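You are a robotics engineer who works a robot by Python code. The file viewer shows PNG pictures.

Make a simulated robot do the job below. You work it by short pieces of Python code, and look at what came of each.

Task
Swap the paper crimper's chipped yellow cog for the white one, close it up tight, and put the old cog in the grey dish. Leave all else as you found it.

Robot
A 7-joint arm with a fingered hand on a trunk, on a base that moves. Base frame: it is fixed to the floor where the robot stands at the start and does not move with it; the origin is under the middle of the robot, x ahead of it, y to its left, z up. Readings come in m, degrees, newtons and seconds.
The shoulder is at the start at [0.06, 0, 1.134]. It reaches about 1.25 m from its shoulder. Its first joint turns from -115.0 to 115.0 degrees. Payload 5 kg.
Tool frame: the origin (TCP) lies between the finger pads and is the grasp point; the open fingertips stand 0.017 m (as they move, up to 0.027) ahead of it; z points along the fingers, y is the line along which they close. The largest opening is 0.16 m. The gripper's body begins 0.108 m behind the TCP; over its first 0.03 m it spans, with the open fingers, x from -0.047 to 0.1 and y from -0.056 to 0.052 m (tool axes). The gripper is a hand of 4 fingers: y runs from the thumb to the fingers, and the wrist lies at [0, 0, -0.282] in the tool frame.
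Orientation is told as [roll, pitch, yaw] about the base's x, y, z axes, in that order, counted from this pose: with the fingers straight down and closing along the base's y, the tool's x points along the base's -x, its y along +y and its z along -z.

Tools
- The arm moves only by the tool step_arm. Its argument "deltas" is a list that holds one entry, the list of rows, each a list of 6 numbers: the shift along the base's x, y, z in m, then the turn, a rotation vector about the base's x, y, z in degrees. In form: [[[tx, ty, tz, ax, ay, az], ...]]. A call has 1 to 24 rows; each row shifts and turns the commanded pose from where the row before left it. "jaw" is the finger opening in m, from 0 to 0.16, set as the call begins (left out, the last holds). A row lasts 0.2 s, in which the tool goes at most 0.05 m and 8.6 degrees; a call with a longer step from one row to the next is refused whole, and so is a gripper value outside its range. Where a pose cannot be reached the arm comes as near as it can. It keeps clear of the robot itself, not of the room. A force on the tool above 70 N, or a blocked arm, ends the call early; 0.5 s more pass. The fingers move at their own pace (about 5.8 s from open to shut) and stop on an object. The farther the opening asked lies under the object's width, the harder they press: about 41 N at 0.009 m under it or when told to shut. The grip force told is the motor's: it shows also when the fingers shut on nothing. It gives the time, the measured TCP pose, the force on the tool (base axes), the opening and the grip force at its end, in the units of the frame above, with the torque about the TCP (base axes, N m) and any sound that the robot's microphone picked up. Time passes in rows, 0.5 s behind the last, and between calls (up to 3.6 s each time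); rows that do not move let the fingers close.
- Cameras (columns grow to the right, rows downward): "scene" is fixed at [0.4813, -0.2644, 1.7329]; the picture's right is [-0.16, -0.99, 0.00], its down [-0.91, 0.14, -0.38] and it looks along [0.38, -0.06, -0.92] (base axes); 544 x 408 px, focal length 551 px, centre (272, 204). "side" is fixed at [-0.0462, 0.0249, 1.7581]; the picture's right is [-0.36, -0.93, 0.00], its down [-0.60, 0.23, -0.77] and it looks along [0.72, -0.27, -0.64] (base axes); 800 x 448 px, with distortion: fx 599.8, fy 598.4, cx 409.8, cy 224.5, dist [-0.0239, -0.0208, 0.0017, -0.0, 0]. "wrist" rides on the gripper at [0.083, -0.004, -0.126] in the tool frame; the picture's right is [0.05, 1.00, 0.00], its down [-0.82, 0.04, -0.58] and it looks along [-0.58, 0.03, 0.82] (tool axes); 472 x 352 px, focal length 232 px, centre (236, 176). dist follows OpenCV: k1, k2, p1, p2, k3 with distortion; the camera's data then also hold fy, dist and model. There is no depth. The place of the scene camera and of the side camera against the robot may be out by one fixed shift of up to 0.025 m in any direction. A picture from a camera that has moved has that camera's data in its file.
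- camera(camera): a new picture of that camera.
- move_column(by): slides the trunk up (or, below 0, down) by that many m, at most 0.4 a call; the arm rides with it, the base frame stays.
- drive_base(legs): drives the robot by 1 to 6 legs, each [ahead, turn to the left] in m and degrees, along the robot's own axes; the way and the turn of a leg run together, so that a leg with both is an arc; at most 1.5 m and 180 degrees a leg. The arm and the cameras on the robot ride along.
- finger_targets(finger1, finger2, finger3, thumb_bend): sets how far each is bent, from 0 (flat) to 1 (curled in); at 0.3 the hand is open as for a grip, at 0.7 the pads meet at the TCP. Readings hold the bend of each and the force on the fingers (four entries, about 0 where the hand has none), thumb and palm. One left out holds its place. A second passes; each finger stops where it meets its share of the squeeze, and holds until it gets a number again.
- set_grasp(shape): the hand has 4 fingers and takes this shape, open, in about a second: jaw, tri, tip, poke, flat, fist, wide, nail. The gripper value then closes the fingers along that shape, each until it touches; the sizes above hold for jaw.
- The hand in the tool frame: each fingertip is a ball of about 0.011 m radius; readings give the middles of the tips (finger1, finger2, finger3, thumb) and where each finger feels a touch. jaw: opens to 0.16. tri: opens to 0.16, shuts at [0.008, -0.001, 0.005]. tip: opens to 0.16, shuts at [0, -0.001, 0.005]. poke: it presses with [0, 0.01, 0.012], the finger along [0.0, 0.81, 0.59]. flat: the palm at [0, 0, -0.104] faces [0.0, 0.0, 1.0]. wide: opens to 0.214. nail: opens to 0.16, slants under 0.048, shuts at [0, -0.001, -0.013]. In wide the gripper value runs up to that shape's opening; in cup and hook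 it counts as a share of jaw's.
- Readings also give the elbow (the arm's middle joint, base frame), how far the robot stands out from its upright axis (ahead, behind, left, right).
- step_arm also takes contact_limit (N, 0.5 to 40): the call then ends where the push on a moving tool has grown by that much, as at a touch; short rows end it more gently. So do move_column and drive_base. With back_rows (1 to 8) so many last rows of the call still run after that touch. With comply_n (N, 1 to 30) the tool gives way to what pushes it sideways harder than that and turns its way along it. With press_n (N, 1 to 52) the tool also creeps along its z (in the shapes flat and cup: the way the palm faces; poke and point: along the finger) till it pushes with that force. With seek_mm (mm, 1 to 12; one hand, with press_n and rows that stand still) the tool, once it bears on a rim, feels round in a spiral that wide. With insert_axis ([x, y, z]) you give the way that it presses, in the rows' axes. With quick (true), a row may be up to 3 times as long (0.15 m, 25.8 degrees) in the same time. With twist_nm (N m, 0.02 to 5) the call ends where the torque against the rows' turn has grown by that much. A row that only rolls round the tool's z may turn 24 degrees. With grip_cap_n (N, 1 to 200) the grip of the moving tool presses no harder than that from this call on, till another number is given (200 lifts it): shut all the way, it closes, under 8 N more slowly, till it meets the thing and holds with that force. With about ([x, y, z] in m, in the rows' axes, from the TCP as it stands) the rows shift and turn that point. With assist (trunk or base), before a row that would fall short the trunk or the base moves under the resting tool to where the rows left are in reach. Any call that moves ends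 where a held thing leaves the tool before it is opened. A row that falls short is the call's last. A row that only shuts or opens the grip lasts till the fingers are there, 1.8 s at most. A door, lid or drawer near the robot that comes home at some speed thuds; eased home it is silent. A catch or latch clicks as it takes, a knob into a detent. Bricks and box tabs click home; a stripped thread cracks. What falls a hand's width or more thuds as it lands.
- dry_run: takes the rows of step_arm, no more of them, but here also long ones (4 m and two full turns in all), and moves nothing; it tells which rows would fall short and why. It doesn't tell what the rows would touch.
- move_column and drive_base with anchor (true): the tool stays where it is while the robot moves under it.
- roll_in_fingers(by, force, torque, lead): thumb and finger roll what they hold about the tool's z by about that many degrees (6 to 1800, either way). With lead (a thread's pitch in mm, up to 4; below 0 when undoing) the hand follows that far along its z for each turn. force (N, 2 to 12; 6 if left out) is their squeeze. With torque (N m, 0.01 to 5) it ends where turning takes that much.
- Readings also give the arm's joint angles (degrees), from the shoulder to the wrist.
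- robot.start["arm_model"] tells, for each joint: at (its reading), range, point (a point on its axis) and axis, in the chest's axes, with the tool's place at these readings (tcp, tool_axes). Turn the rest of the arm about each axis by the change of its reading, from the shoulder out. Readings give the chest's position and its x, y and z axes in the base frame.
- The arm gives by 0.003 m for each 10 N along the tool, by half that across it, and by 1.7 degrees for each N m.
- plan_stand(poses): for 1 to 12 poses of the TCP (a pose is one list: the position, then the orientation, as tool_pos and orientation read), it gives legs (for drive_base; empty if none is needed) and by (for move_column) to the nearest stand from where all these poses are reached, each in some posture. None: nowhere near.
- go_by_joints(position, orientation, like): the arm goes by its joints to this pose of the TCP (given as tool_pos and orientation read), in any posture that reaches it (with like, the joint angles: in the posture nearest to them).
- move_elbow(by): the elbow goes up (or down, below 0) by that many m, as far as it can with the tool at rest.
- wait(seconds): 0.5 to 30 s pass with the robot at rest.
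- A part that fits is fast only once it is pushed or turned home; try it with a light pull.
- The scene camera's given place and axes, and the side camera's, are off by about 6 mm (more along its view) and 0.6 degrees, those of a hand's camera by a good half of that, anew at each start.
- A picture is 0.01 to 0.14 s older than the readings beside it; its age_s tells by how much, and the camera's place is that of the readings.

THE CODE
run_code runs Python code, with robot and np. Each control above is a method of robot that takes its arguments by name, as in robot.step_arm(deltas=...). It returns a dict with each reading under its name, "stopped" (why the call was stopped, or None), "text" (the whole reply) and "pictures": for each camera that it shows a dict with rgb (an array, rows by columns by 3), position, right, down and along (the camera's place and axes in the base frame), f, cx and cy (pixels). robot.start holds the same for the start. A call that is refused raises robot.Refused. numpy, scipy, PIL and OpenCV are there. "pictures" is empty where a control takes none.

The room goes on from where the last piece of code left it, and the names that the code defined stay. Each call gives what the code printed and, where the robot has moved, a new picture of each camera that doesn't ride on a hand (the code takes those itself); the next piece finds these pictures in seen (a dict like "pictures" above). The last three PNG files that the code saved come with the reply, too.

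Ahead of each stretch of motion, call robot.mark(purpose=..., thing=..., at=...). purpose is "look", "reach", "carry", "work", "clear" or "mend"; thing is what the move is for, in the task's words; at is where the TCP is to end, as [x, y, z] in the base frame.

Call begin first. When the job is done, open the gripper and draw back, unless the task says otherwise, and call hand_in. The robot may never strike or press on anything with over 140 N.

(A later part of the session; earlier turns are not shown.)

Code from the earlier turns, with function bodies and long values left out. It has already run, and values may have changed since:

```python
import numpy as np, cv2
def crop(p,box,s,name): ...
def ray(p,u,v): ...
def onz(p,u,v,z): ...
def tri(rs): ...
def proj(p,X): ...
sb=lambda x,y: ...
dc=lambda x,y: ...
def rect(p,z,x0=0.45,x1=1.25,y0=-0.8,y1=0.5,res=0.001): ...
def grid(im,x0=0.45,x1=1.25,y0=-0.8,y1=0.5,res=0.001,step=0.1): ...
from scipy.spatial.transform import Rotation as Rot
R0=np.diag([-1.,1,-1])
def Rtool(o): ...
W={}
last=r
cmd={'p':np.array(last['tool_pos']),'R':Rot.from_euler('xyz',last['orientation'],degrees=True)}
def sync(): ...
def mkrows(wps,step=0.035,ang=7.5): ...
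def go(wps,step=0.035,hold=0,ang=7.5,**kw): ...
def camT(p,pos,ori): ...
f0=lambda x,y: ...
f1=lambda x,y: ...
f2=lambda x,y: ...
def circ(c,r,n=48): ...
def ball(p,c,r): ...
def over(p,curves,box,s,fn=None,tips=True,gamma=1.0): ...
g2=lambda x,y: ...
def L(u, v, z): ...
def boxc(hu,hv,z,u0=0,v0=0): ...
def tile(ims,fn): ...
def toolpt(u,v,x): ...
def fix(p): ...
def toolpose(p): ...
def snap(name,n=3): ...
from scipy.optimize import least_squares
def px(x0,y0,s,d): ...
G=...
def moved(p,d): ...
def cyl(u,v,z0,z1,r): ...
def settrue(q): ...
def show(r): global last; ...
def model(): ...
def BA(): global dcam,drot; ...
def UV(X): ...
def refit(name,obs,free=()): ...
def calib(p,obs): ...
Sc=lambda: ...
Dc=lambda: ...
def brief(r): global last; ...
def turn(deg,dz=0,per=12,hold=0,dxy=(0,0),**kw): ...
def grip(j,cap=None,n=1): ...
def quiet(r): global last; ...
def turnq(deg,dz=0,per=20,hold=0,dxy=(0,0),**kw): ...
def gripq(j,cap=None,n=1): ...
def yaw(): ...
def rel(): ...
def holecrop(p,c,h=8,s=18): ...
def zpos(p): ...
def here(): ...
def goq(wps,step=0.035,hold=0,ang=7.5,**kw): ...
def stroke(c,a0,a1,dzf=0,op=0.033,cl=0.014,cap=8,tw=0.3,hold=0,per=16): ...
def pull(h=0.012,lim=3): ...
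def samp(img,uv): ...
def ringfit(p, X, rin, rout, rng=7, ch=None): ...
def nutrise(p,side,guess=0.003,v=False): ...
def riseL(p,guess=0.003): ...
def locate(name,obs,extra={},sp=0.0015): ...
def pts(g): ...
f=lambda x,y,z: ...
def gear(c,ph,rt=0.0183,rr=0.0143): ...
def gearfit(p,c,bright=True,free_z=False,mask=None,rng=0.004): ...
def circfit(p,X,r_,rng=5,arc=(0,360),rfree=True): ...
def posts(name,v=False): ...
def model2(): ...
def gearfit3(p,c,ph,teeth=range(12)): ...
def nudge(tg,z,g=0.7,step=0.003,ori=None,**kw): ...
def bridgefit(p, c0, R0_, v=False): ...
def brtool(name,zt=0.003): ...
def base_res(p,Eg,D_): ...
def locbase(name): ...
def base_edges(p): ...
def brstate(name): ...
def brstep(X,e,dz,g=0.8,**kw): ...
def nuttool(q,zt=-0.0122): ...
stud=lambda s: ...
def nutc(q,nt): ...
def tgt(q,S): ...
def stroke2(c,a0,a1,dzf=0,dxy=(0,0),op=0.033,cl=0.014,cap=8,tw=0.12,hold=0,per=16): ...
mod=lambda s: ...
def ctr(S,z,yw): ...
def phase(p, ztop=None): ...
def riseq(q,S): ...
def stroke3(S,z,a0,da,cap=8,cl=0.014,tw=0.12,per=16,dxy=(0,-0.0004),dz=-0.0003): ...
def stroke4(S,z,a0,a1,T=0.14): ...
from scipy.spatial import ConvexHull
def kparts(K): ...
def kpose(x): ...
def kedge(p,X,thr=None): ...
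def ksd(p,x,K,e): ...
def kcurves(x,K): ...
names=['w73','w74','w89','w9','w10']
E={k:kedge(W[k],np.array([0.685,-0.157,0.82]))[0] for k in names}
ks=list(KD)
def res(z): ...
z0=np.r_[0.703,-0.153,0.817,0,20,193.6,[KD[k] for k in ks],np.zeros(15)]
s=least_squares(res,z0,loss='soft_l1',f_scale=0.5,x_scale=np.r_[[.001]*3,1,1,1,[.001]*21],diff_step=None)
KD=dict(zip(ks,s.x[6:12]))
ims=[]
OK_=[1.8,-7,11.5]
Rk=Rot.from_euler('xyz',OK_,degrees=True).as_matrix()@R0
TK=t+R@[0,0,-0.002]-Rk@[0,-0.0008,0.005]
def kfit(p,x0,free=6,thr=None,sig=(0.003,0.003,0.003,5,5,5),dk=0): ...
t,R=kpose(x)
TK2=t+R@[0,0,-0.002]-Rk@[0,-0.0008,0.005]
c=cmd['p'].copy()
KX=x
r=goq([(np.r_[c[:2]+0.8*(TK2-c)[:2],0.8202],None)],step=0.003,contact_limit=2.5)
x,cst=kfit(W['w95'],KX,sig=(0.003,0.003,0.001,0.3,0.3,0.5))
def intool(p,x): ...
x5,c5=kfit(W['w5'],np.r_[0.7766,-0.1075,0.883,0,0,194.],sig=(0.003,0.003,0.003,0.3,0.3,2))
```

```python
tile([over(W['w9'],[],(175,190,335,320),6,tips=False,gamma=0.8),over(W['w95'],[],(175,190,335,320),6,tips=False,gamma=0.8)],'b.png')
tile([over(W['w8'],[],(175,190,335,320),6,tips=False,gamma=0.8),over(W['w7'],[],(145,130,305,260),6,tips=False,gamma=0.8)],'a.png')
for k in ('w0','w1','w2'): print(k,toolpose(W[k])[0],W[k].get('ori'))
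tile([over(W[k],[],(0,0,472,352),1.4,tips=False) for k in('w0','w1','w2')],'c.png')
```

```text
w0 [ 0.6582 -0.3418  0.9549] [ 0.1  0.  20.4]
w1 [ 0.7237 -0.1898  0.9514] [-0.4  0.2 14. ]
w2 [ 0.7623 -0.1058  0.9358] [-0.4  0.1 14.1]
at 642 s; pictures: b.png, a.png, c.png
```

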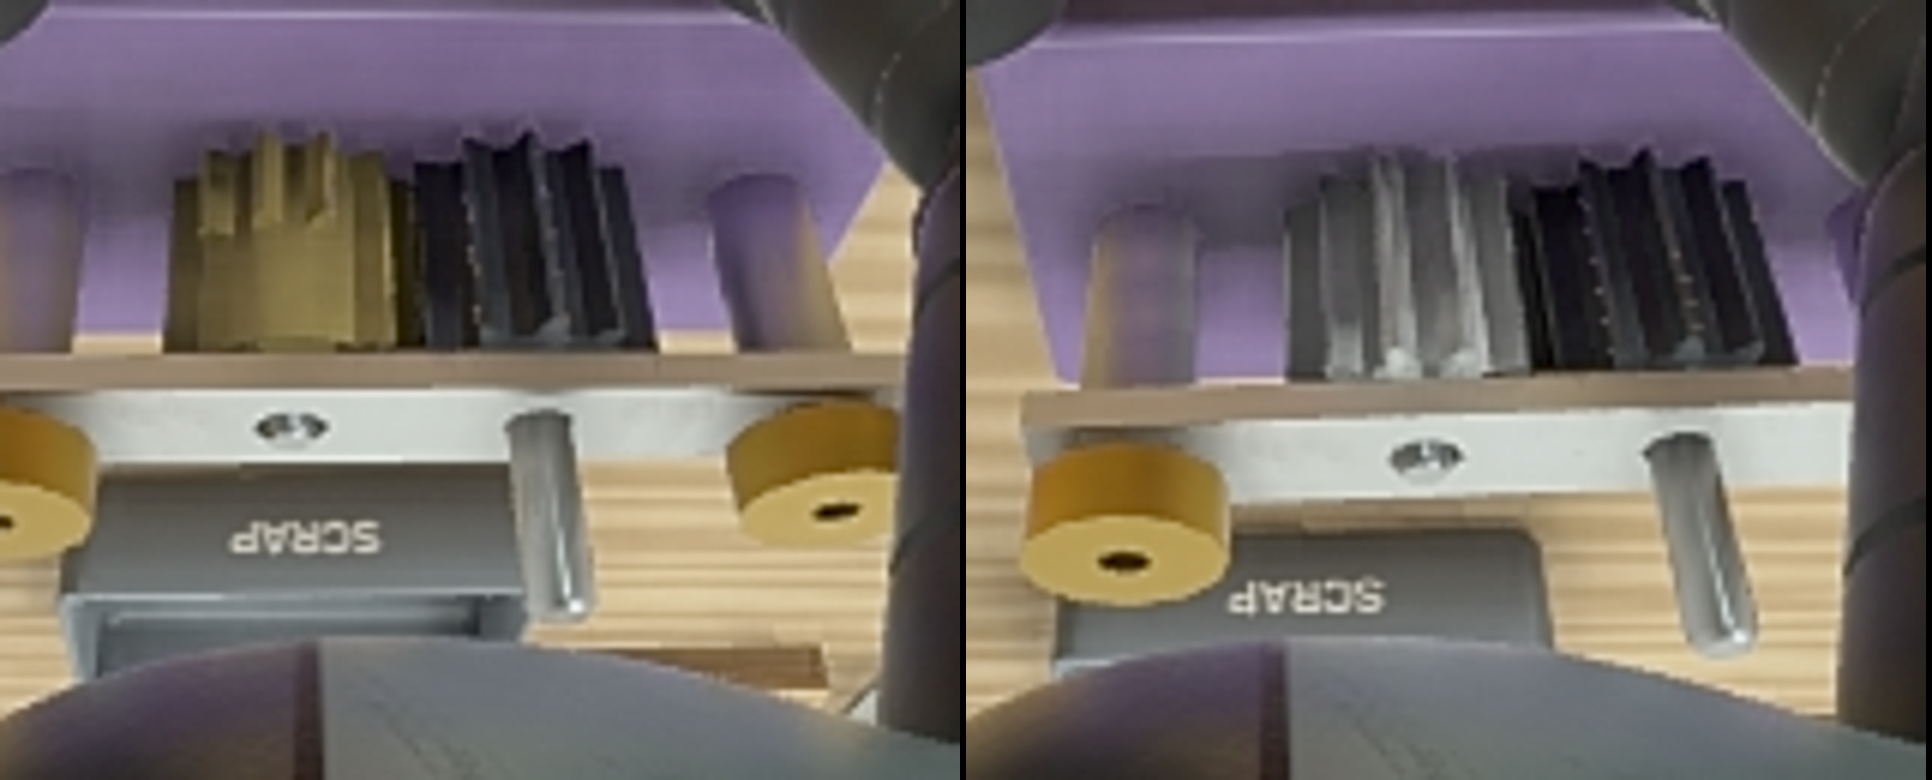

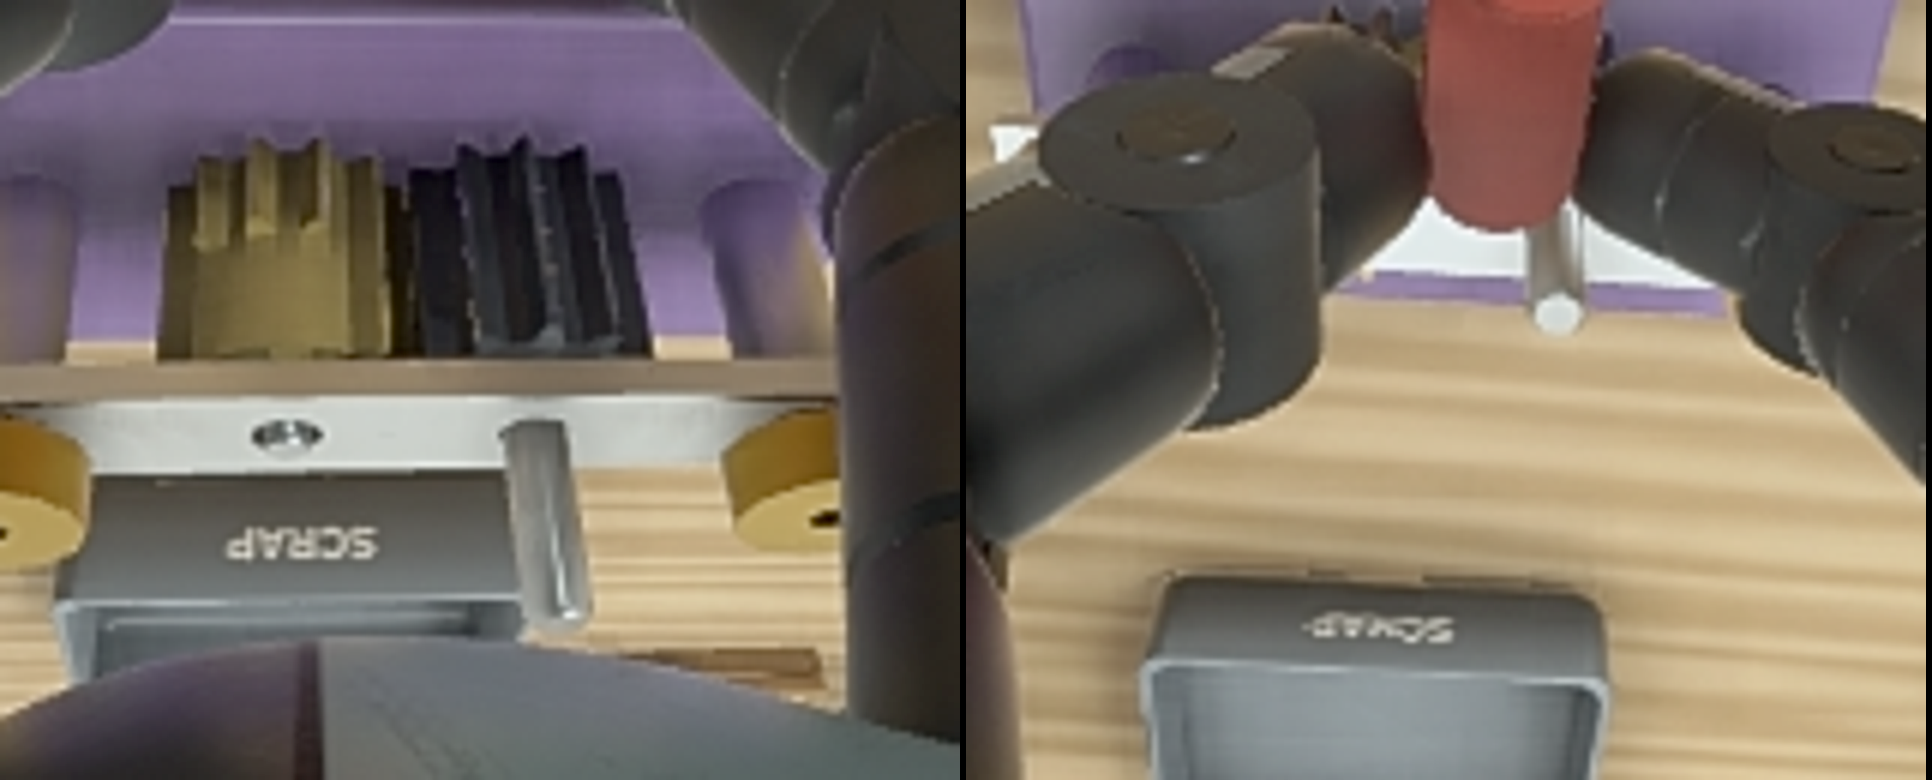

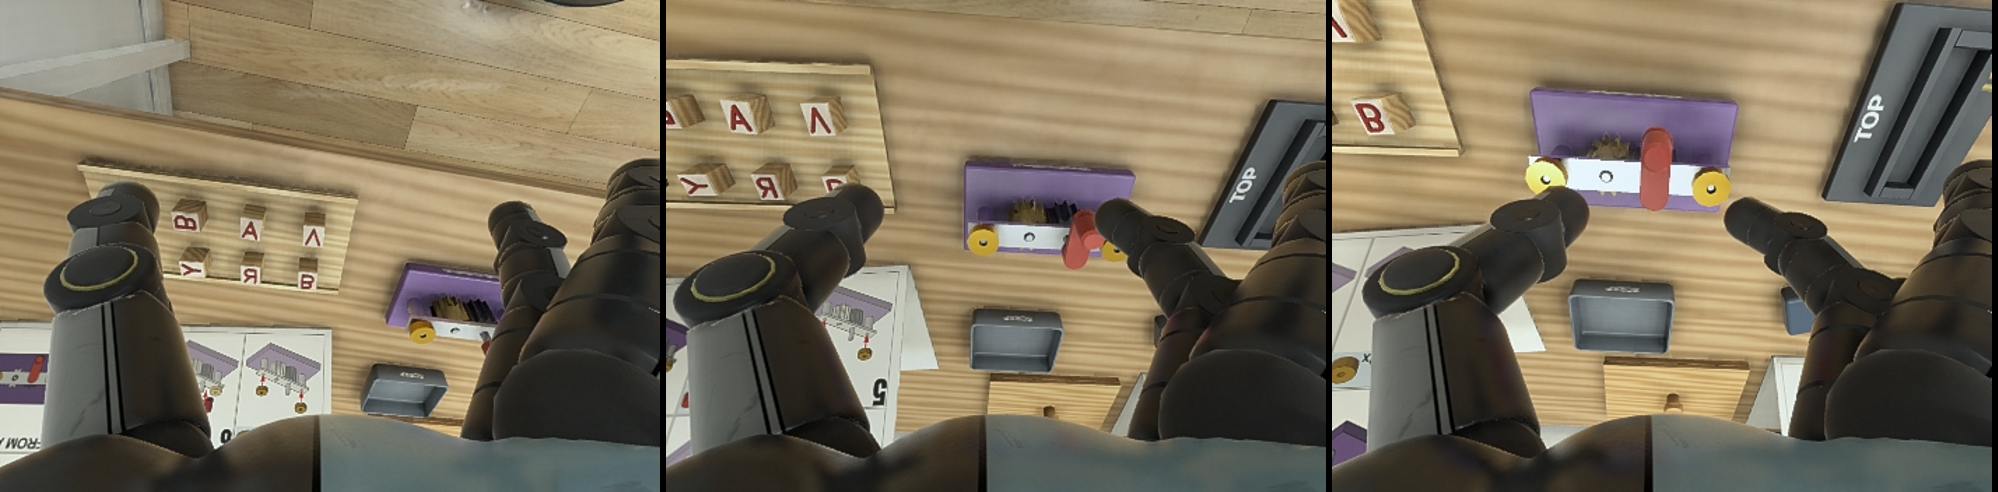

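```python
settrue(W['w95']); c=cmd['p'].copy()
r=goq([(c+[-0.0022,-0.0008,-0.0002],None)],step=0.003,hold=4,jaw=0.006,grip_cap_n=13); brief(r)
snap('w96'); x,cst=kfit(W['w96'],x,sig=(0.003,0.003,0.001,3,3,3)); print(x,cst,intool(W['w96'],x))
SH=L(0.0172,0,0)
ims=[over(W['w96'],kcurves(x,KD),(166,60,306,200),6)]
if last['gripper_width']>0.010:
    robot.mark(purpose='carry',thing='crank',at=[float(SH[0]),float(SH[1]),0.887])
    here(); c=cmd['p'].copy()
    r=goq([(c+[0,0,0.025],None)],step=0.007); brief(r)
    snap('w97'); x0=x.copy(); x0[:3]+=toolpose(W['w97'])[0]-toolpose(W['w96'])[0]
    x,cst=kfit(W['w97'],x0,sig=(0.003,0.003,0.001,3,5,3)); print(x,cst,intool(W['w97'],x))
    ims.append(over(W['w97'],kcurves(x,KD),(166,60,306,200),6))
tile(ims,'a.png')
```

```text
t 643.2 [0.7014, -0.1532, 0.82] [2.0, -6.9, 11.5] F [0.2, -0.3, 0.6] T [-0.02, 0.02, 0.01] w 0.0138 ff [0.0, 12.3, 0.1, 12.2] mean force: [-0.06, -0.39, 0.75] touch: [-, [0.0005, 0.0075, 0.0064], -, [0.0003, -0.0101, 0.0038]]
w96 tool by camera [ 0.7025 -0.1515  0.8209] [ 1.93 -6.98 11.45] cmd [ 0.7034 -0.1536  0.8198]
[  0.7046  -0.1518   0.8155   1.7833  15.7807 191.6811] 9.81004617694547 (array([-0.0014, -0.0008,  0.0056]), array([-3.7061, -8.7889,  0.5185]))
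t 644.6 [0.7011, -0.1531, 0.8453] [1.9, -6.8, 11.5] F [0.3, 0.1, 0.1] T [-0.03, -0.01, 0.0] w 0.0133 ff [0.0, 12.2, 0.0, 12.0] touch: [-, [0.0006, 0.0084, 0.0064], -, [0.0004, -0.0099, 0.0038]]
w97 tool by camera [ 0.7028 -0.1537  0.8459] [ 1.96 -7.13 11.43] cmd [ 0.702  -0.1519  0.8459]
[  0.705   -0.1541   0.8406   0.9575  17.5354 191.5812] 5.371224962930659 (array([-0.0014, -0.001 ,  0.0055]), array([ -2.9273, -10.393 ,   0.5009]))
at 645 s; pictures: scene, side, a.png
```

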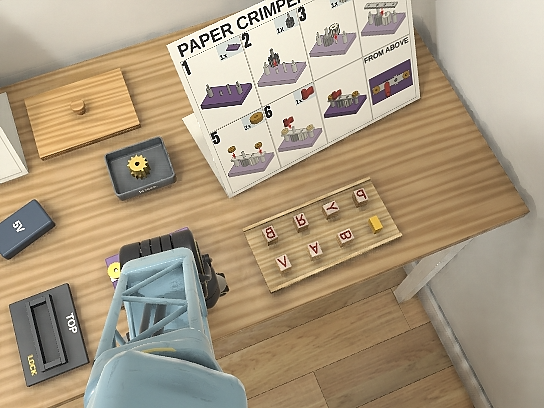

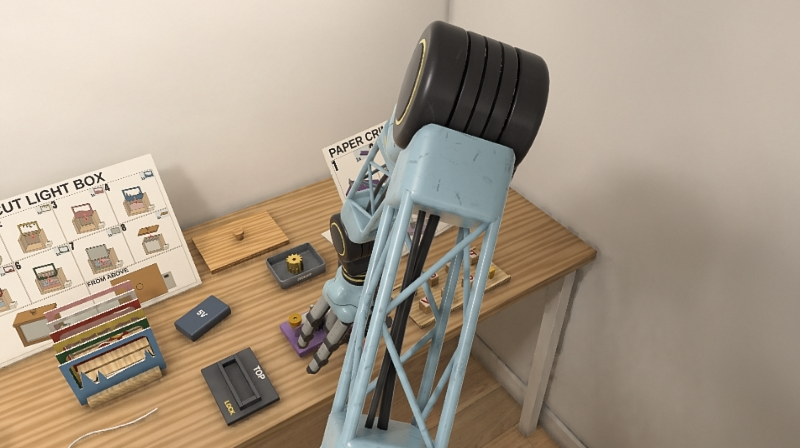

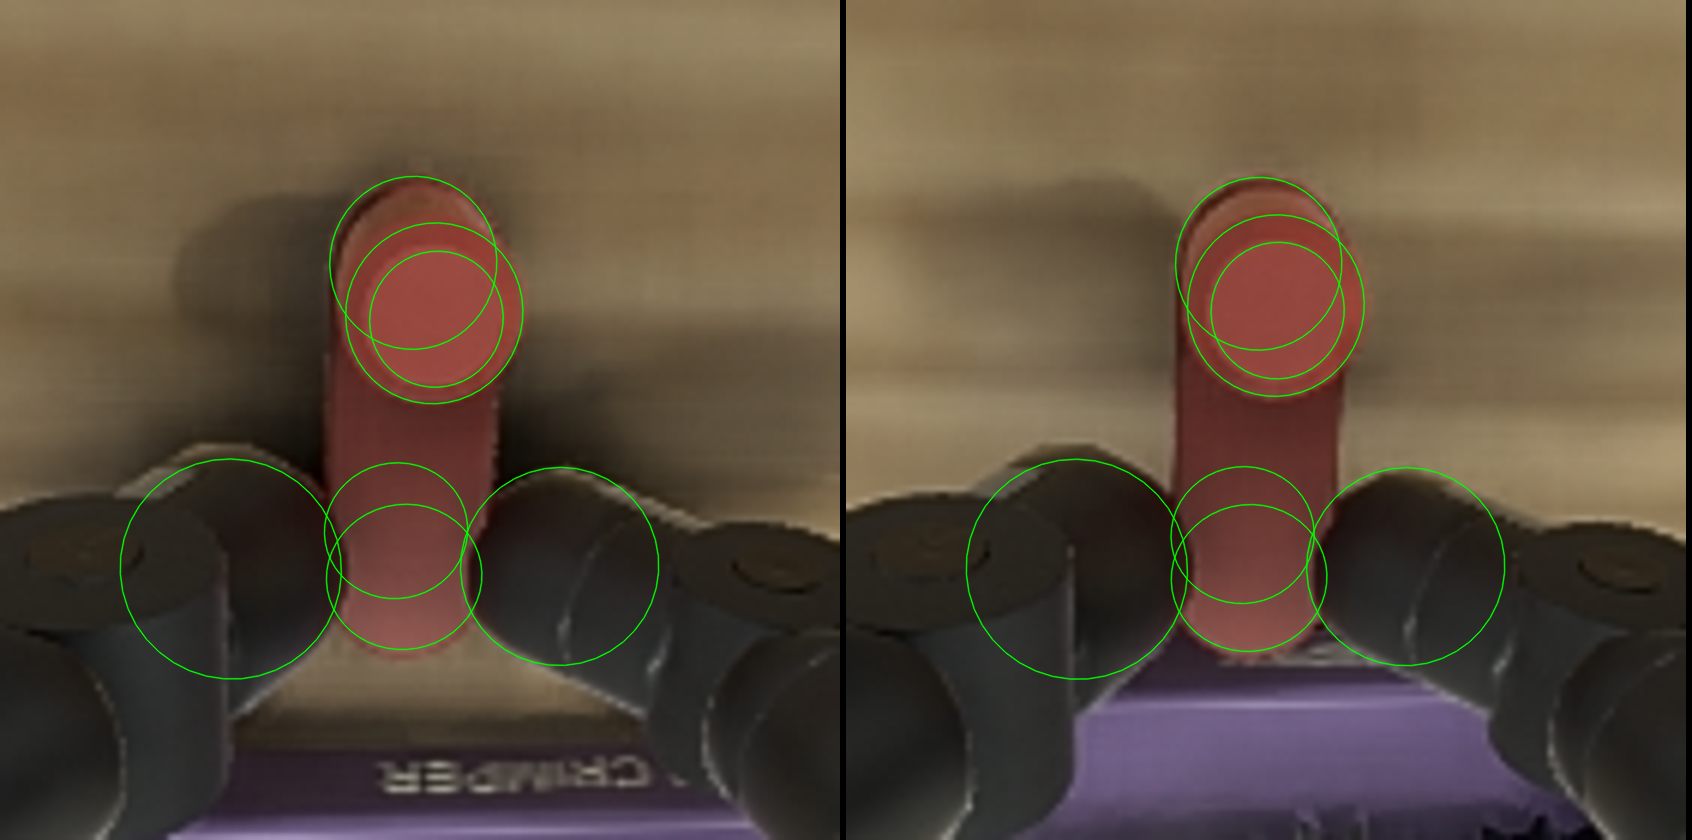

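```python
def kin(p,x):
    tt,RR=toolpose(p); t,R=kpose(x); return RR.T@(t-tt),RR.T@R
def kfrom(p,rel_):
    tt,RR=toolpose(p); return np.r_[tt+RR@rel_[0],Rot.from_matrix(RR@rel_[1]).as_euler('xyz',degrees=True)]
def kmeas(p,rel_,zt=0.0042):
    x,cst=kfit(p,kfrom(p,rel_),sig=(0.003,0.003,0.001,3,5,3)); a,B=kin(p,x)
    tt,RR=toolpose(p); o=RR.T@(np.array(p['position'])-tt); a=o+(a-o)*(zt-o[2])/(a-o)[2]
    return (a,B),x
KR,x=kmeas(W['w97'],kin(W['w97'],x)); print(KR[0])
def kgoal(KR,S,zbot,yw=193.9):
    Rw=Rot.from_euler('z',yw,degrees=True).as_matrix(); RR=Rw@KR[1].T
    return np.r_[S[:2],zbot+KD['hh']]-RR@KR[0], Rot.from_matrix(RR@R0).as_euler('xyz',degrees=True)
P,O=kgoal(KR,SH,0.892); print(P,O)
O=O+[0,0.5,0]
r=goq([([0.708,-0.146,0.88],[2.2,-1,12.3]),([0.735,-0.118,0.910],[2.6,6,13]),(np.r_[P[:2]+[-0.008,-0.005],0.917],list(O)),(P,list(O),0.008)],step=0.02); brief(r)
snap('w98'); q=locbase('w98'); KR,x=kmeas(q,KR); print(KR[0],intool(q,x),x)
P,O=kgoal(KR,SH,0.883); print(P-cmd['p'],O,cmd['R'].as_euler('xyz',degrees=True))
shaft=cyl(0.0172,0,G['zb']+0.0013,G['zs']+0.0013,0.004)
cs=dict(cmd)
q93=locbase('w93'); cmd.update(cs)
def bx(p,X,h=25): c=proj(p,X); return (int(c[0]-h),int(c[1]-h),int(c[0]+h),int(c[1]+h))
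XS=L(0.0172,0,0.87)
tile([over(p_,shaft,bx(p_,XS),12,tips=False) for p_ in (q93,W['sq'])],'b.png')
tile([over(q,kcurves(x,KD)+shaft,(126,40,346,240),4),over(q,[],(126,40,346,240),4,tips=False)],'a.png')
```

```text
[-0.0007 -0.001   0.0042]
[ 0.773  -0.0865  0.9114] [ 2.8617 10.4204 13.9431]
t 647.0 [0.7741, -0.0884, 0.9106] [3.1, 11.1, 14.2] F [-0.2, 0.1, 0.4] T [0.02, 0.0, -0.03] w 0.0133 ff [0.0, 11.9, 0.1, 12.0] touch: [-, [0.0001, 0.0089, 0.0059], -, [-0.0003, -0.0098, 0.0043]]
w98 tool by camera [ 0.7735 -0.0873  0.9121] [ 3.19 10.95 14.15] cmd [ 0.773  -0.0865  0.9114]
w98 uvz [0.0157 0.0015 0.9108] yaw 13.05 shift [ 0.0009 -0.0002 -0.0013] n [17 21  0 40] cost 22.4
[-0.0009 -0.0011  0.0042] (array([-0.0011, -0.0011,  0.0046]), array([ -2.8471, -10.2429,   0.285 ])) [   0.7753   -0.0891    0.906    -0.3363   -0.6923 -167.2372]
[-0.0021  0.0019 -0.0083] [ 2.8417 10.2444 14.125 ] [ 3.187  10.9352 13.0492]
w93 uvz [0.0539 0.0008 0.8577] yaw -102.81 shift [ 0.001  -0.002   0.0015] n [40 25 21 30] cost 11.4
at 647 s; pictures: scene, side, b.png, a.png
```

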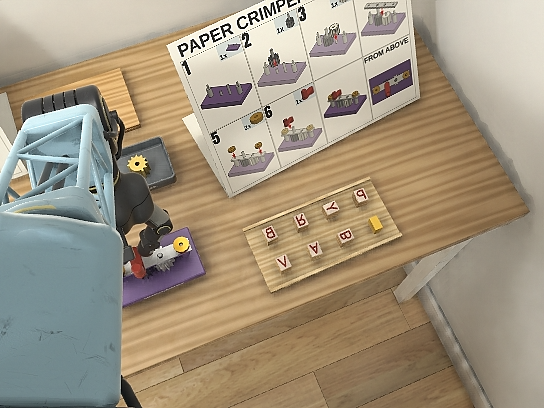

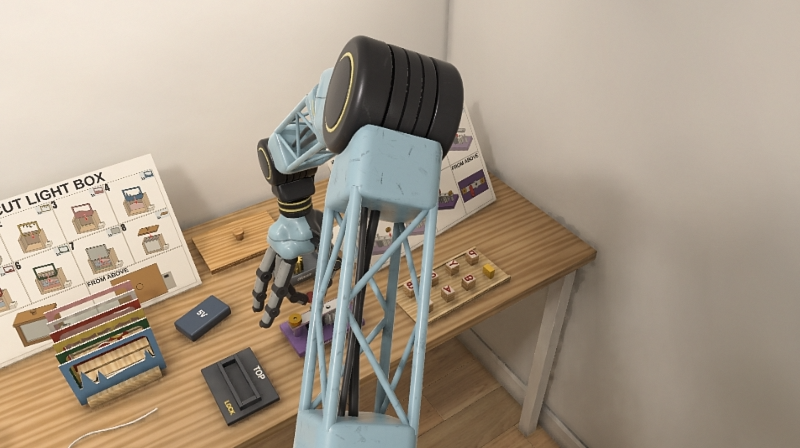

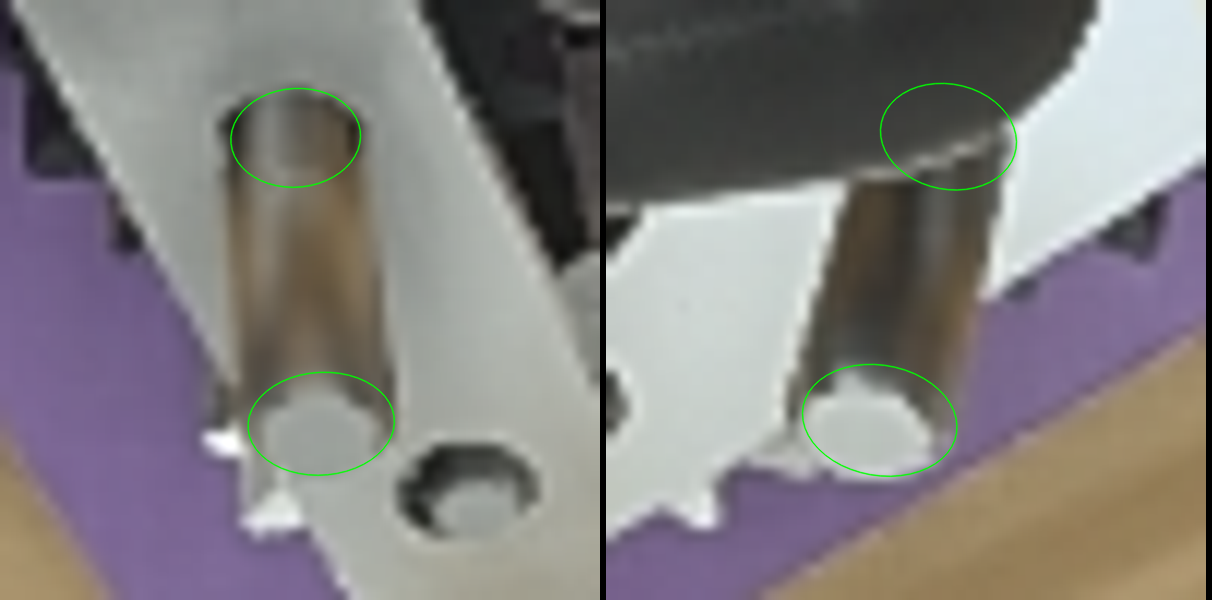

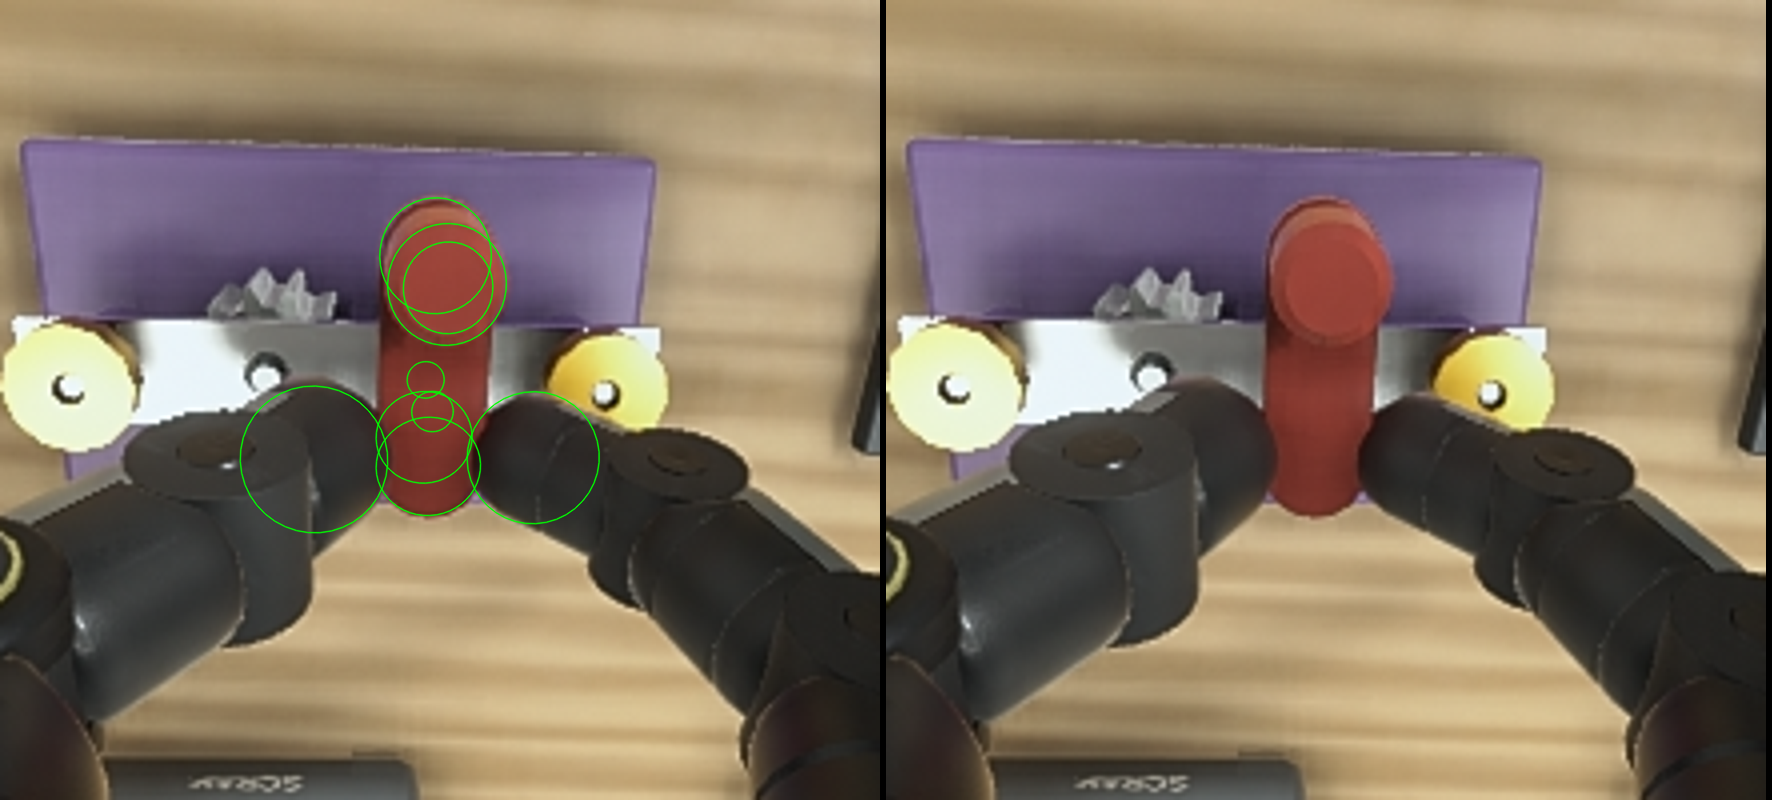

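```python
SH=L(0.0170,0,0)
def nutuv(q):
    out=[]
    for sgn in(-1,1):
        n,r_=circfit(q,L(sgn*G['un'],0,G['zn']+0.0015),0.0126,rng=4); out.append(UV(onz(q,*n,G['zn']+0.0015))[:2])
    return np.array(out)
def kerr(q):
    global KR,x
    KR,x=kmeas(q,KR); tt,RR=toolpose(q); b=tt+RR@(KR[0]+KR[1]@[0,0,-KD['hh']])
    print('   hub bottom uvz',UV(b),'tilt',x[3:5].round(1),'in tool',KR[0],'nuts',nutuv(q).ravel()); return (SH-b)[:2],b[2]
e,zb_=kerr(q)
c=cmd['p'].copy(); o=cmd['R'].as_euler('xyz',degrees=True)
r=goq([(np.r_[c[:2]+0.8*e,0.9045],[o[0]-0.3,o[1]-0.5,o[2]])],step=0.003); brief(r)
snap('w99'); q=locbase('w99'); e,zb_=kerr(q)
c=cmd['p'].copy()
r=goq([(np.r_[c[:2]+0.7*e,c[2]-(zb_-0.8812)],None)],step=0.002); brief(r)
snap('w100'); q=locbase('w100'); e,zb_=kerr(q)
tile([over(q,kcurves(x,KD)+shaft+mod(1)+mod(-1),(116,40,336,240),4),over(q,[],(116,40,336,240),4,tips=False)],'a.png')
```

```text
hub bottom uvz [0.015  0.0014 0.8913] tilt [-0.3 -0.7] in tool [-0.0009 -0.0011  0.0042] nuts [-0.0542  0.      0.0541  0.0001]
t 648.0 [0.7716, -0.087, 0.9037] [2.4, 10.7, 13.9] F [0.1, -0.4, -0.9] T [0.04, 0.03, 0.06] w 0.0133 ff [0.1, 11.8, 0.0, 12.1] touch: [-, [0.0001, 0.0078, 0.0061], -, [0.0005, -0.0098, 0.0043]]
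w99 tool by camera [ 0.7717 -0.0868  0.9057] [ 2.43 10.8  14.03] cmd [ 0.7735 -0.087   0.9045]
w99 uvz [ 0.0171 -0.0004  0.9039] yaw 12.97 shift [ 0.0006  0.0002 -0.0018] n [18 18  4 40] cost 25.1
   hub bottom uvz [ 0.0161 -0.0004  0.8845] tilt [ 0.2 -0.7] in tool [-0.001  -0.0011  0.0042] nuts [-0.0541  0.0001  0.0543 -0.0003]
t 648.8 [0.7707, -0.0855, 0.9008] [2.4, 10.7, 13.9] F [0.1, 0.1, -0.6] T [0.02, 0.0, 0.02] w 0.0133 ff [0.1, 11.9, 0.0, 12.0] touch: [-, [-0.0005, 0.0086, 0.0058], -, [0.0003, -0.0103, 0.0042]]
w100 tool by camera [ 0.7712 -0.0872  0.9016] [ 2.57 10.65 14.  ] cmd [ 0.7729 -0.0868  0.9007]
w100 uvz [ 0.0179 -0.0013  0.9012] yaw 13.0 shift [-0.      0.001  -0.0004] n [18 19  8 40] cost 21.3
   hub bottom uvz [ 0.0171 -0.0014  0.8818] tilt [ 0.1 -0.6] in tool [-0.0009 -0.001   0.0042] nuts [-0.0544 -0.0002  0.0543  0.0001]
at 649 s; pictures: scene, side, a.png
```

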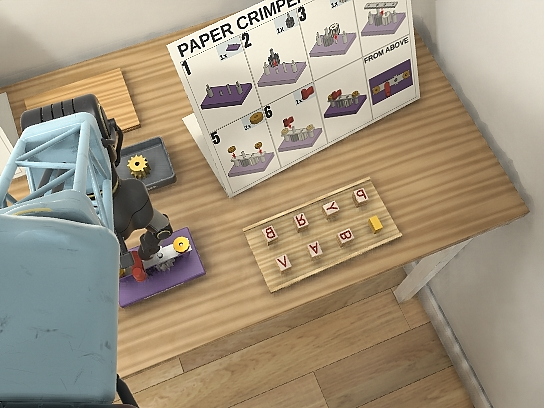

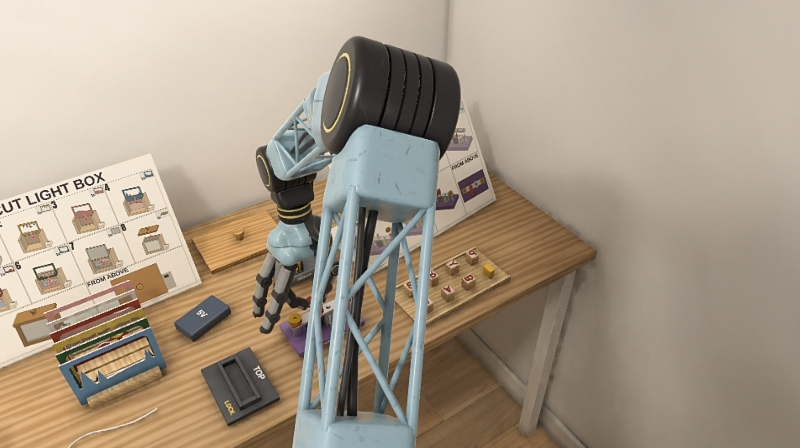

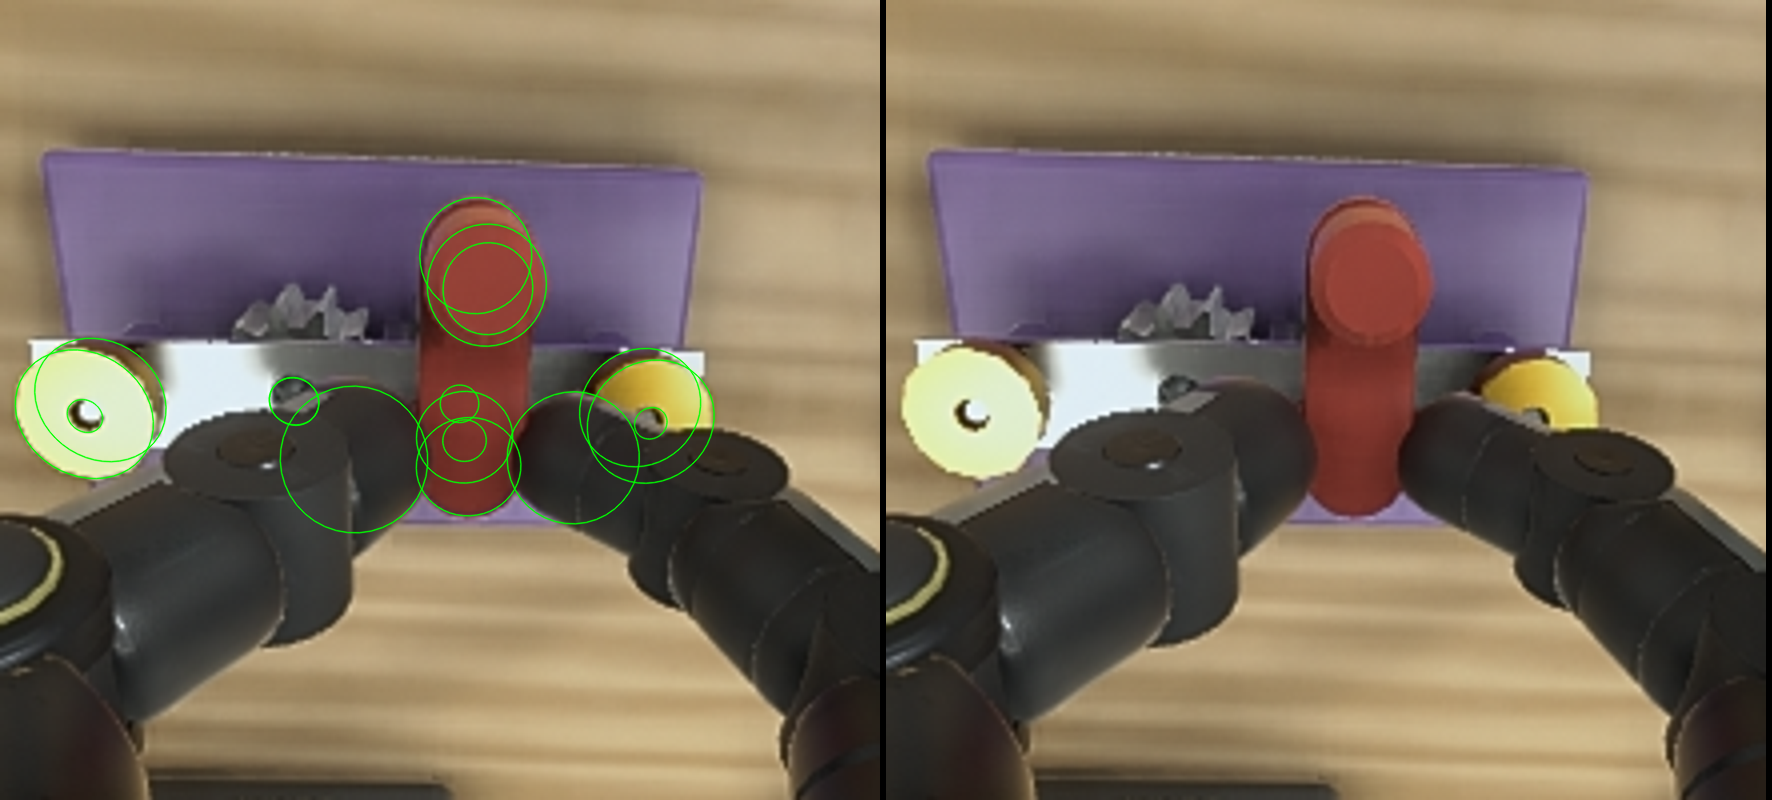

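```python
c=cmd['p'].copy()
r=goq([(np.r_[c[:2]+0.9*e,c[2]-0.0013],None)],step=0.002); brief(r)
snap('w101'); q=locbase('w101'); e,zb_=kerr(q)
if np.linalg.norm(e)<0.0012:
    c=cmd['p'].copy()
    r=goq([(np.r_[c[:2]+0.7*e,c[2]-0.0008],None),(np.r_[c[:2]+0.7*e,0.888],None)],step=0.0012,contact_limit=3.5,hold=2); brief(r)
    snap('w102'); q=locbase('w102'); e,zb_=kerr(q)
tile([over(q,kcurves(x,KD)+shaft+mod(1)+mod(-1),(116,40,336,240),4),over(q,[],(116,40,336,240),4,tips=False)],'a.png')
```

```text
t 649.6 [0.7727, -0.0867, 0.8992] [2.5, 10.9, 14.0] F [0.5, 0.2, -0.6] T [0.01, -0.03, -0.02] w 0.0133 ff [0.0, 12.0, 0.0, 12.0] touch: [-, [-0.0002, 0.0084, 0.0057], -, [0.0001, -0.0095, 0.004]]
w101 tool by camera [ 0.773  -0.0863  0.9005] [ 2.49 10.75 14.04] cmd [ 0.7728 -0.0866  0.8999]
w101 uvz [ 0.0174 -0.0002  0.8997] yaw 12.96 shift [-0.0006  0.     -0.0009] n [18 19  8 40] cost 20.2
   hub bottom uvz [ 0.0165 -0.0003  0.8802] tilt [ 0.1 -0.9] in tool [-0.001  -0.001   0.0042] nuts [-0.0543  0.0001  0.0544 -0.0002]
t 652.4 [0.772, -0.0865, 0.8895] [2.5, 10.8, 14.1] F [0.6, -0.4, 0.5] T [0.01, -0.02, -0.01] w 0.0133 ff [0.1, 11.9, 0.0, 12.2] mean force: [-0.53, -0.83, 0.09] touch: [-, [-0.0013, 0.0079, 0.0061], -, [-0.0002, -0.0102, 0.0034]]
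w102 tool by camera [ 0.773  -0.0863  0.8887] [ 2.41 10.67 14.  ] cmd [ 0.7729 -0.0867  0.888 ]
w102 uvz [ 0.0179 -0.0001  0.8892] yaw 12.92 shift [-0.0007  0.0005  0.0004] n [17 19 11 40] cost 7.6
   hub bottom uvz [ 0.017  -0.0001  0.8697] tilt [ 0.2 -0.9] in tool [-0.001  -0.001   0.0042] nuts [-0.0543 -0.0002  0.0544  0.0003]
at 652 s; pictures: scene, side, a.png
```

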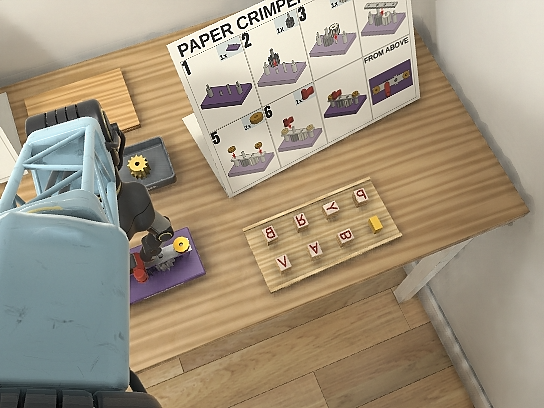

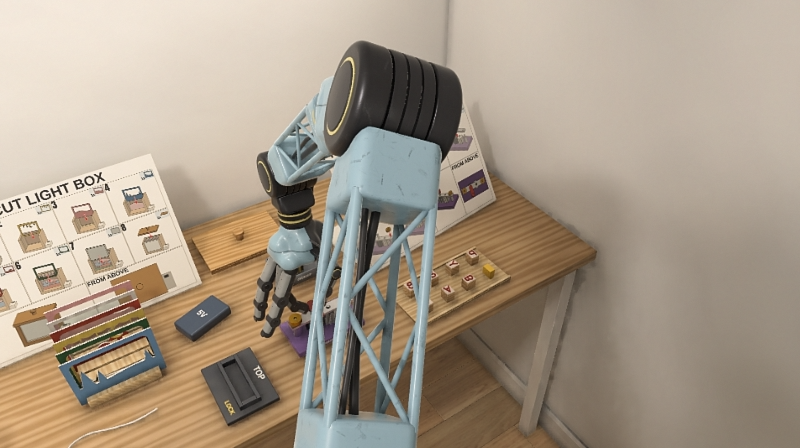

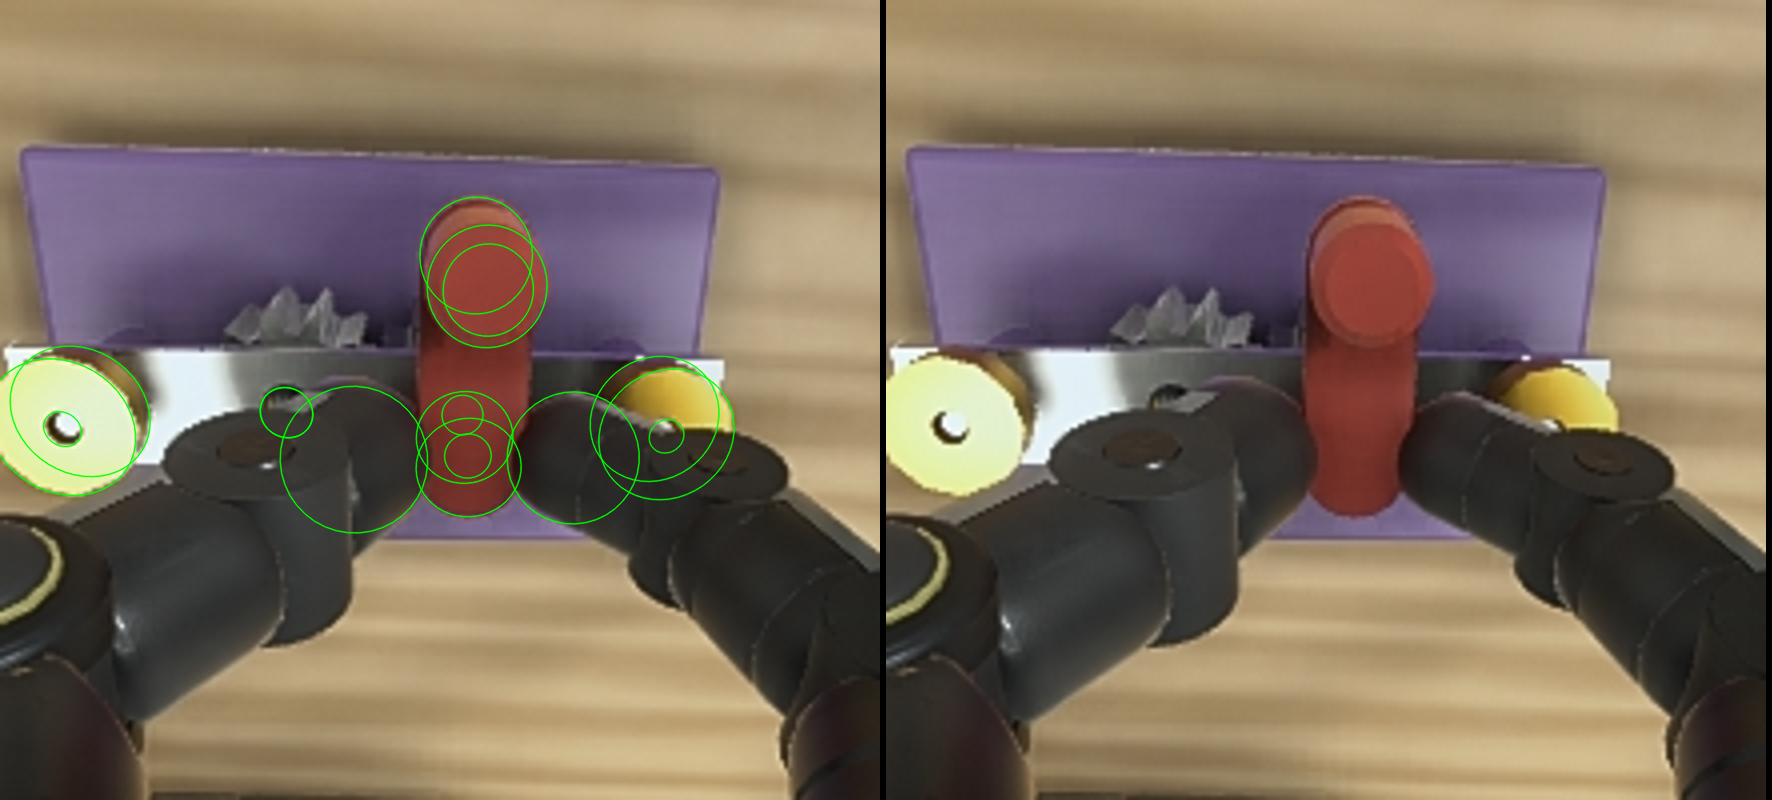

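```python
robot.mark(purpose='work',thing='crank',at=[float(SH[0]),float(SH[1]),0.886])
c=cmd['p'].copy()
r=goq([(c+[0,-0.0002,-0.010],None)],step=0.001,contact_limit=14,hold=2); brief(r)
print([l for l in r['text'].split('\n') if 'hear' in l or 'click' in l or 'sound' in l])
snap('w103'); q=locbase('w103'); e,zb_=kerr(q)
tile([over(q,kcurves(x,KD)+shaft+mod(1)+mod(-1),(116,40,336,240),4),over(q,[],(116,40,336,240),4,tips=False)],'a.png')
```

```text
t 655.2 [0.7724, -0.0862, 0.8847] [2.3, 10.7, 13.9] F [-3.0, -3.4, 12.3] T [-0.01, 0.01, 0.03] w 0.014 ff [0.1, 14.1, 0.1, 16.1] mean force: [-2.39, -2.5, 11.52] touch: [-, [-0.0009, 0.008, 0.0049], -, [0.0003, -0.0102, 0.0039]] heard: snap
t 655.2 [0.7724, -0.0862, 0.8847] [2.3, 10.7, 13.9] F [-3.0, -3.4, 12.3] T [-0.01, 0.01, 0.03] w 0.014 ff [0.1, 14.1, 0.1, 16.1] mean force: [-2.39, -2.5, 11.52] touch: [-, [-0.0009, 0.008, 0.0049], -, [0.0003, -0.0102, 0.0039]] heard: snap
['heard: snap']
w103 tool by camera [ 0.7726 -0.0858  0.8839] [ 2.42 10.65 13.97] cmd [ 0.7728 -0.0868  0.8792]
w103 uvz [0.0178 0.0001 0.8841] yaw 12.94 shift [-0.     -0.0001  0.0001] n [18 19 12 40] cost 7.0
   hub bottom uvz [0.0166 0.0012 0.8644] tilt [ 0.6 -0.5] in tool [-0.0021 -0.0012  0.0042] nuts [-0.0545 -0.0003  0.0544  0.0002]
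at 655 s; pictures: scene, side, a.png
```

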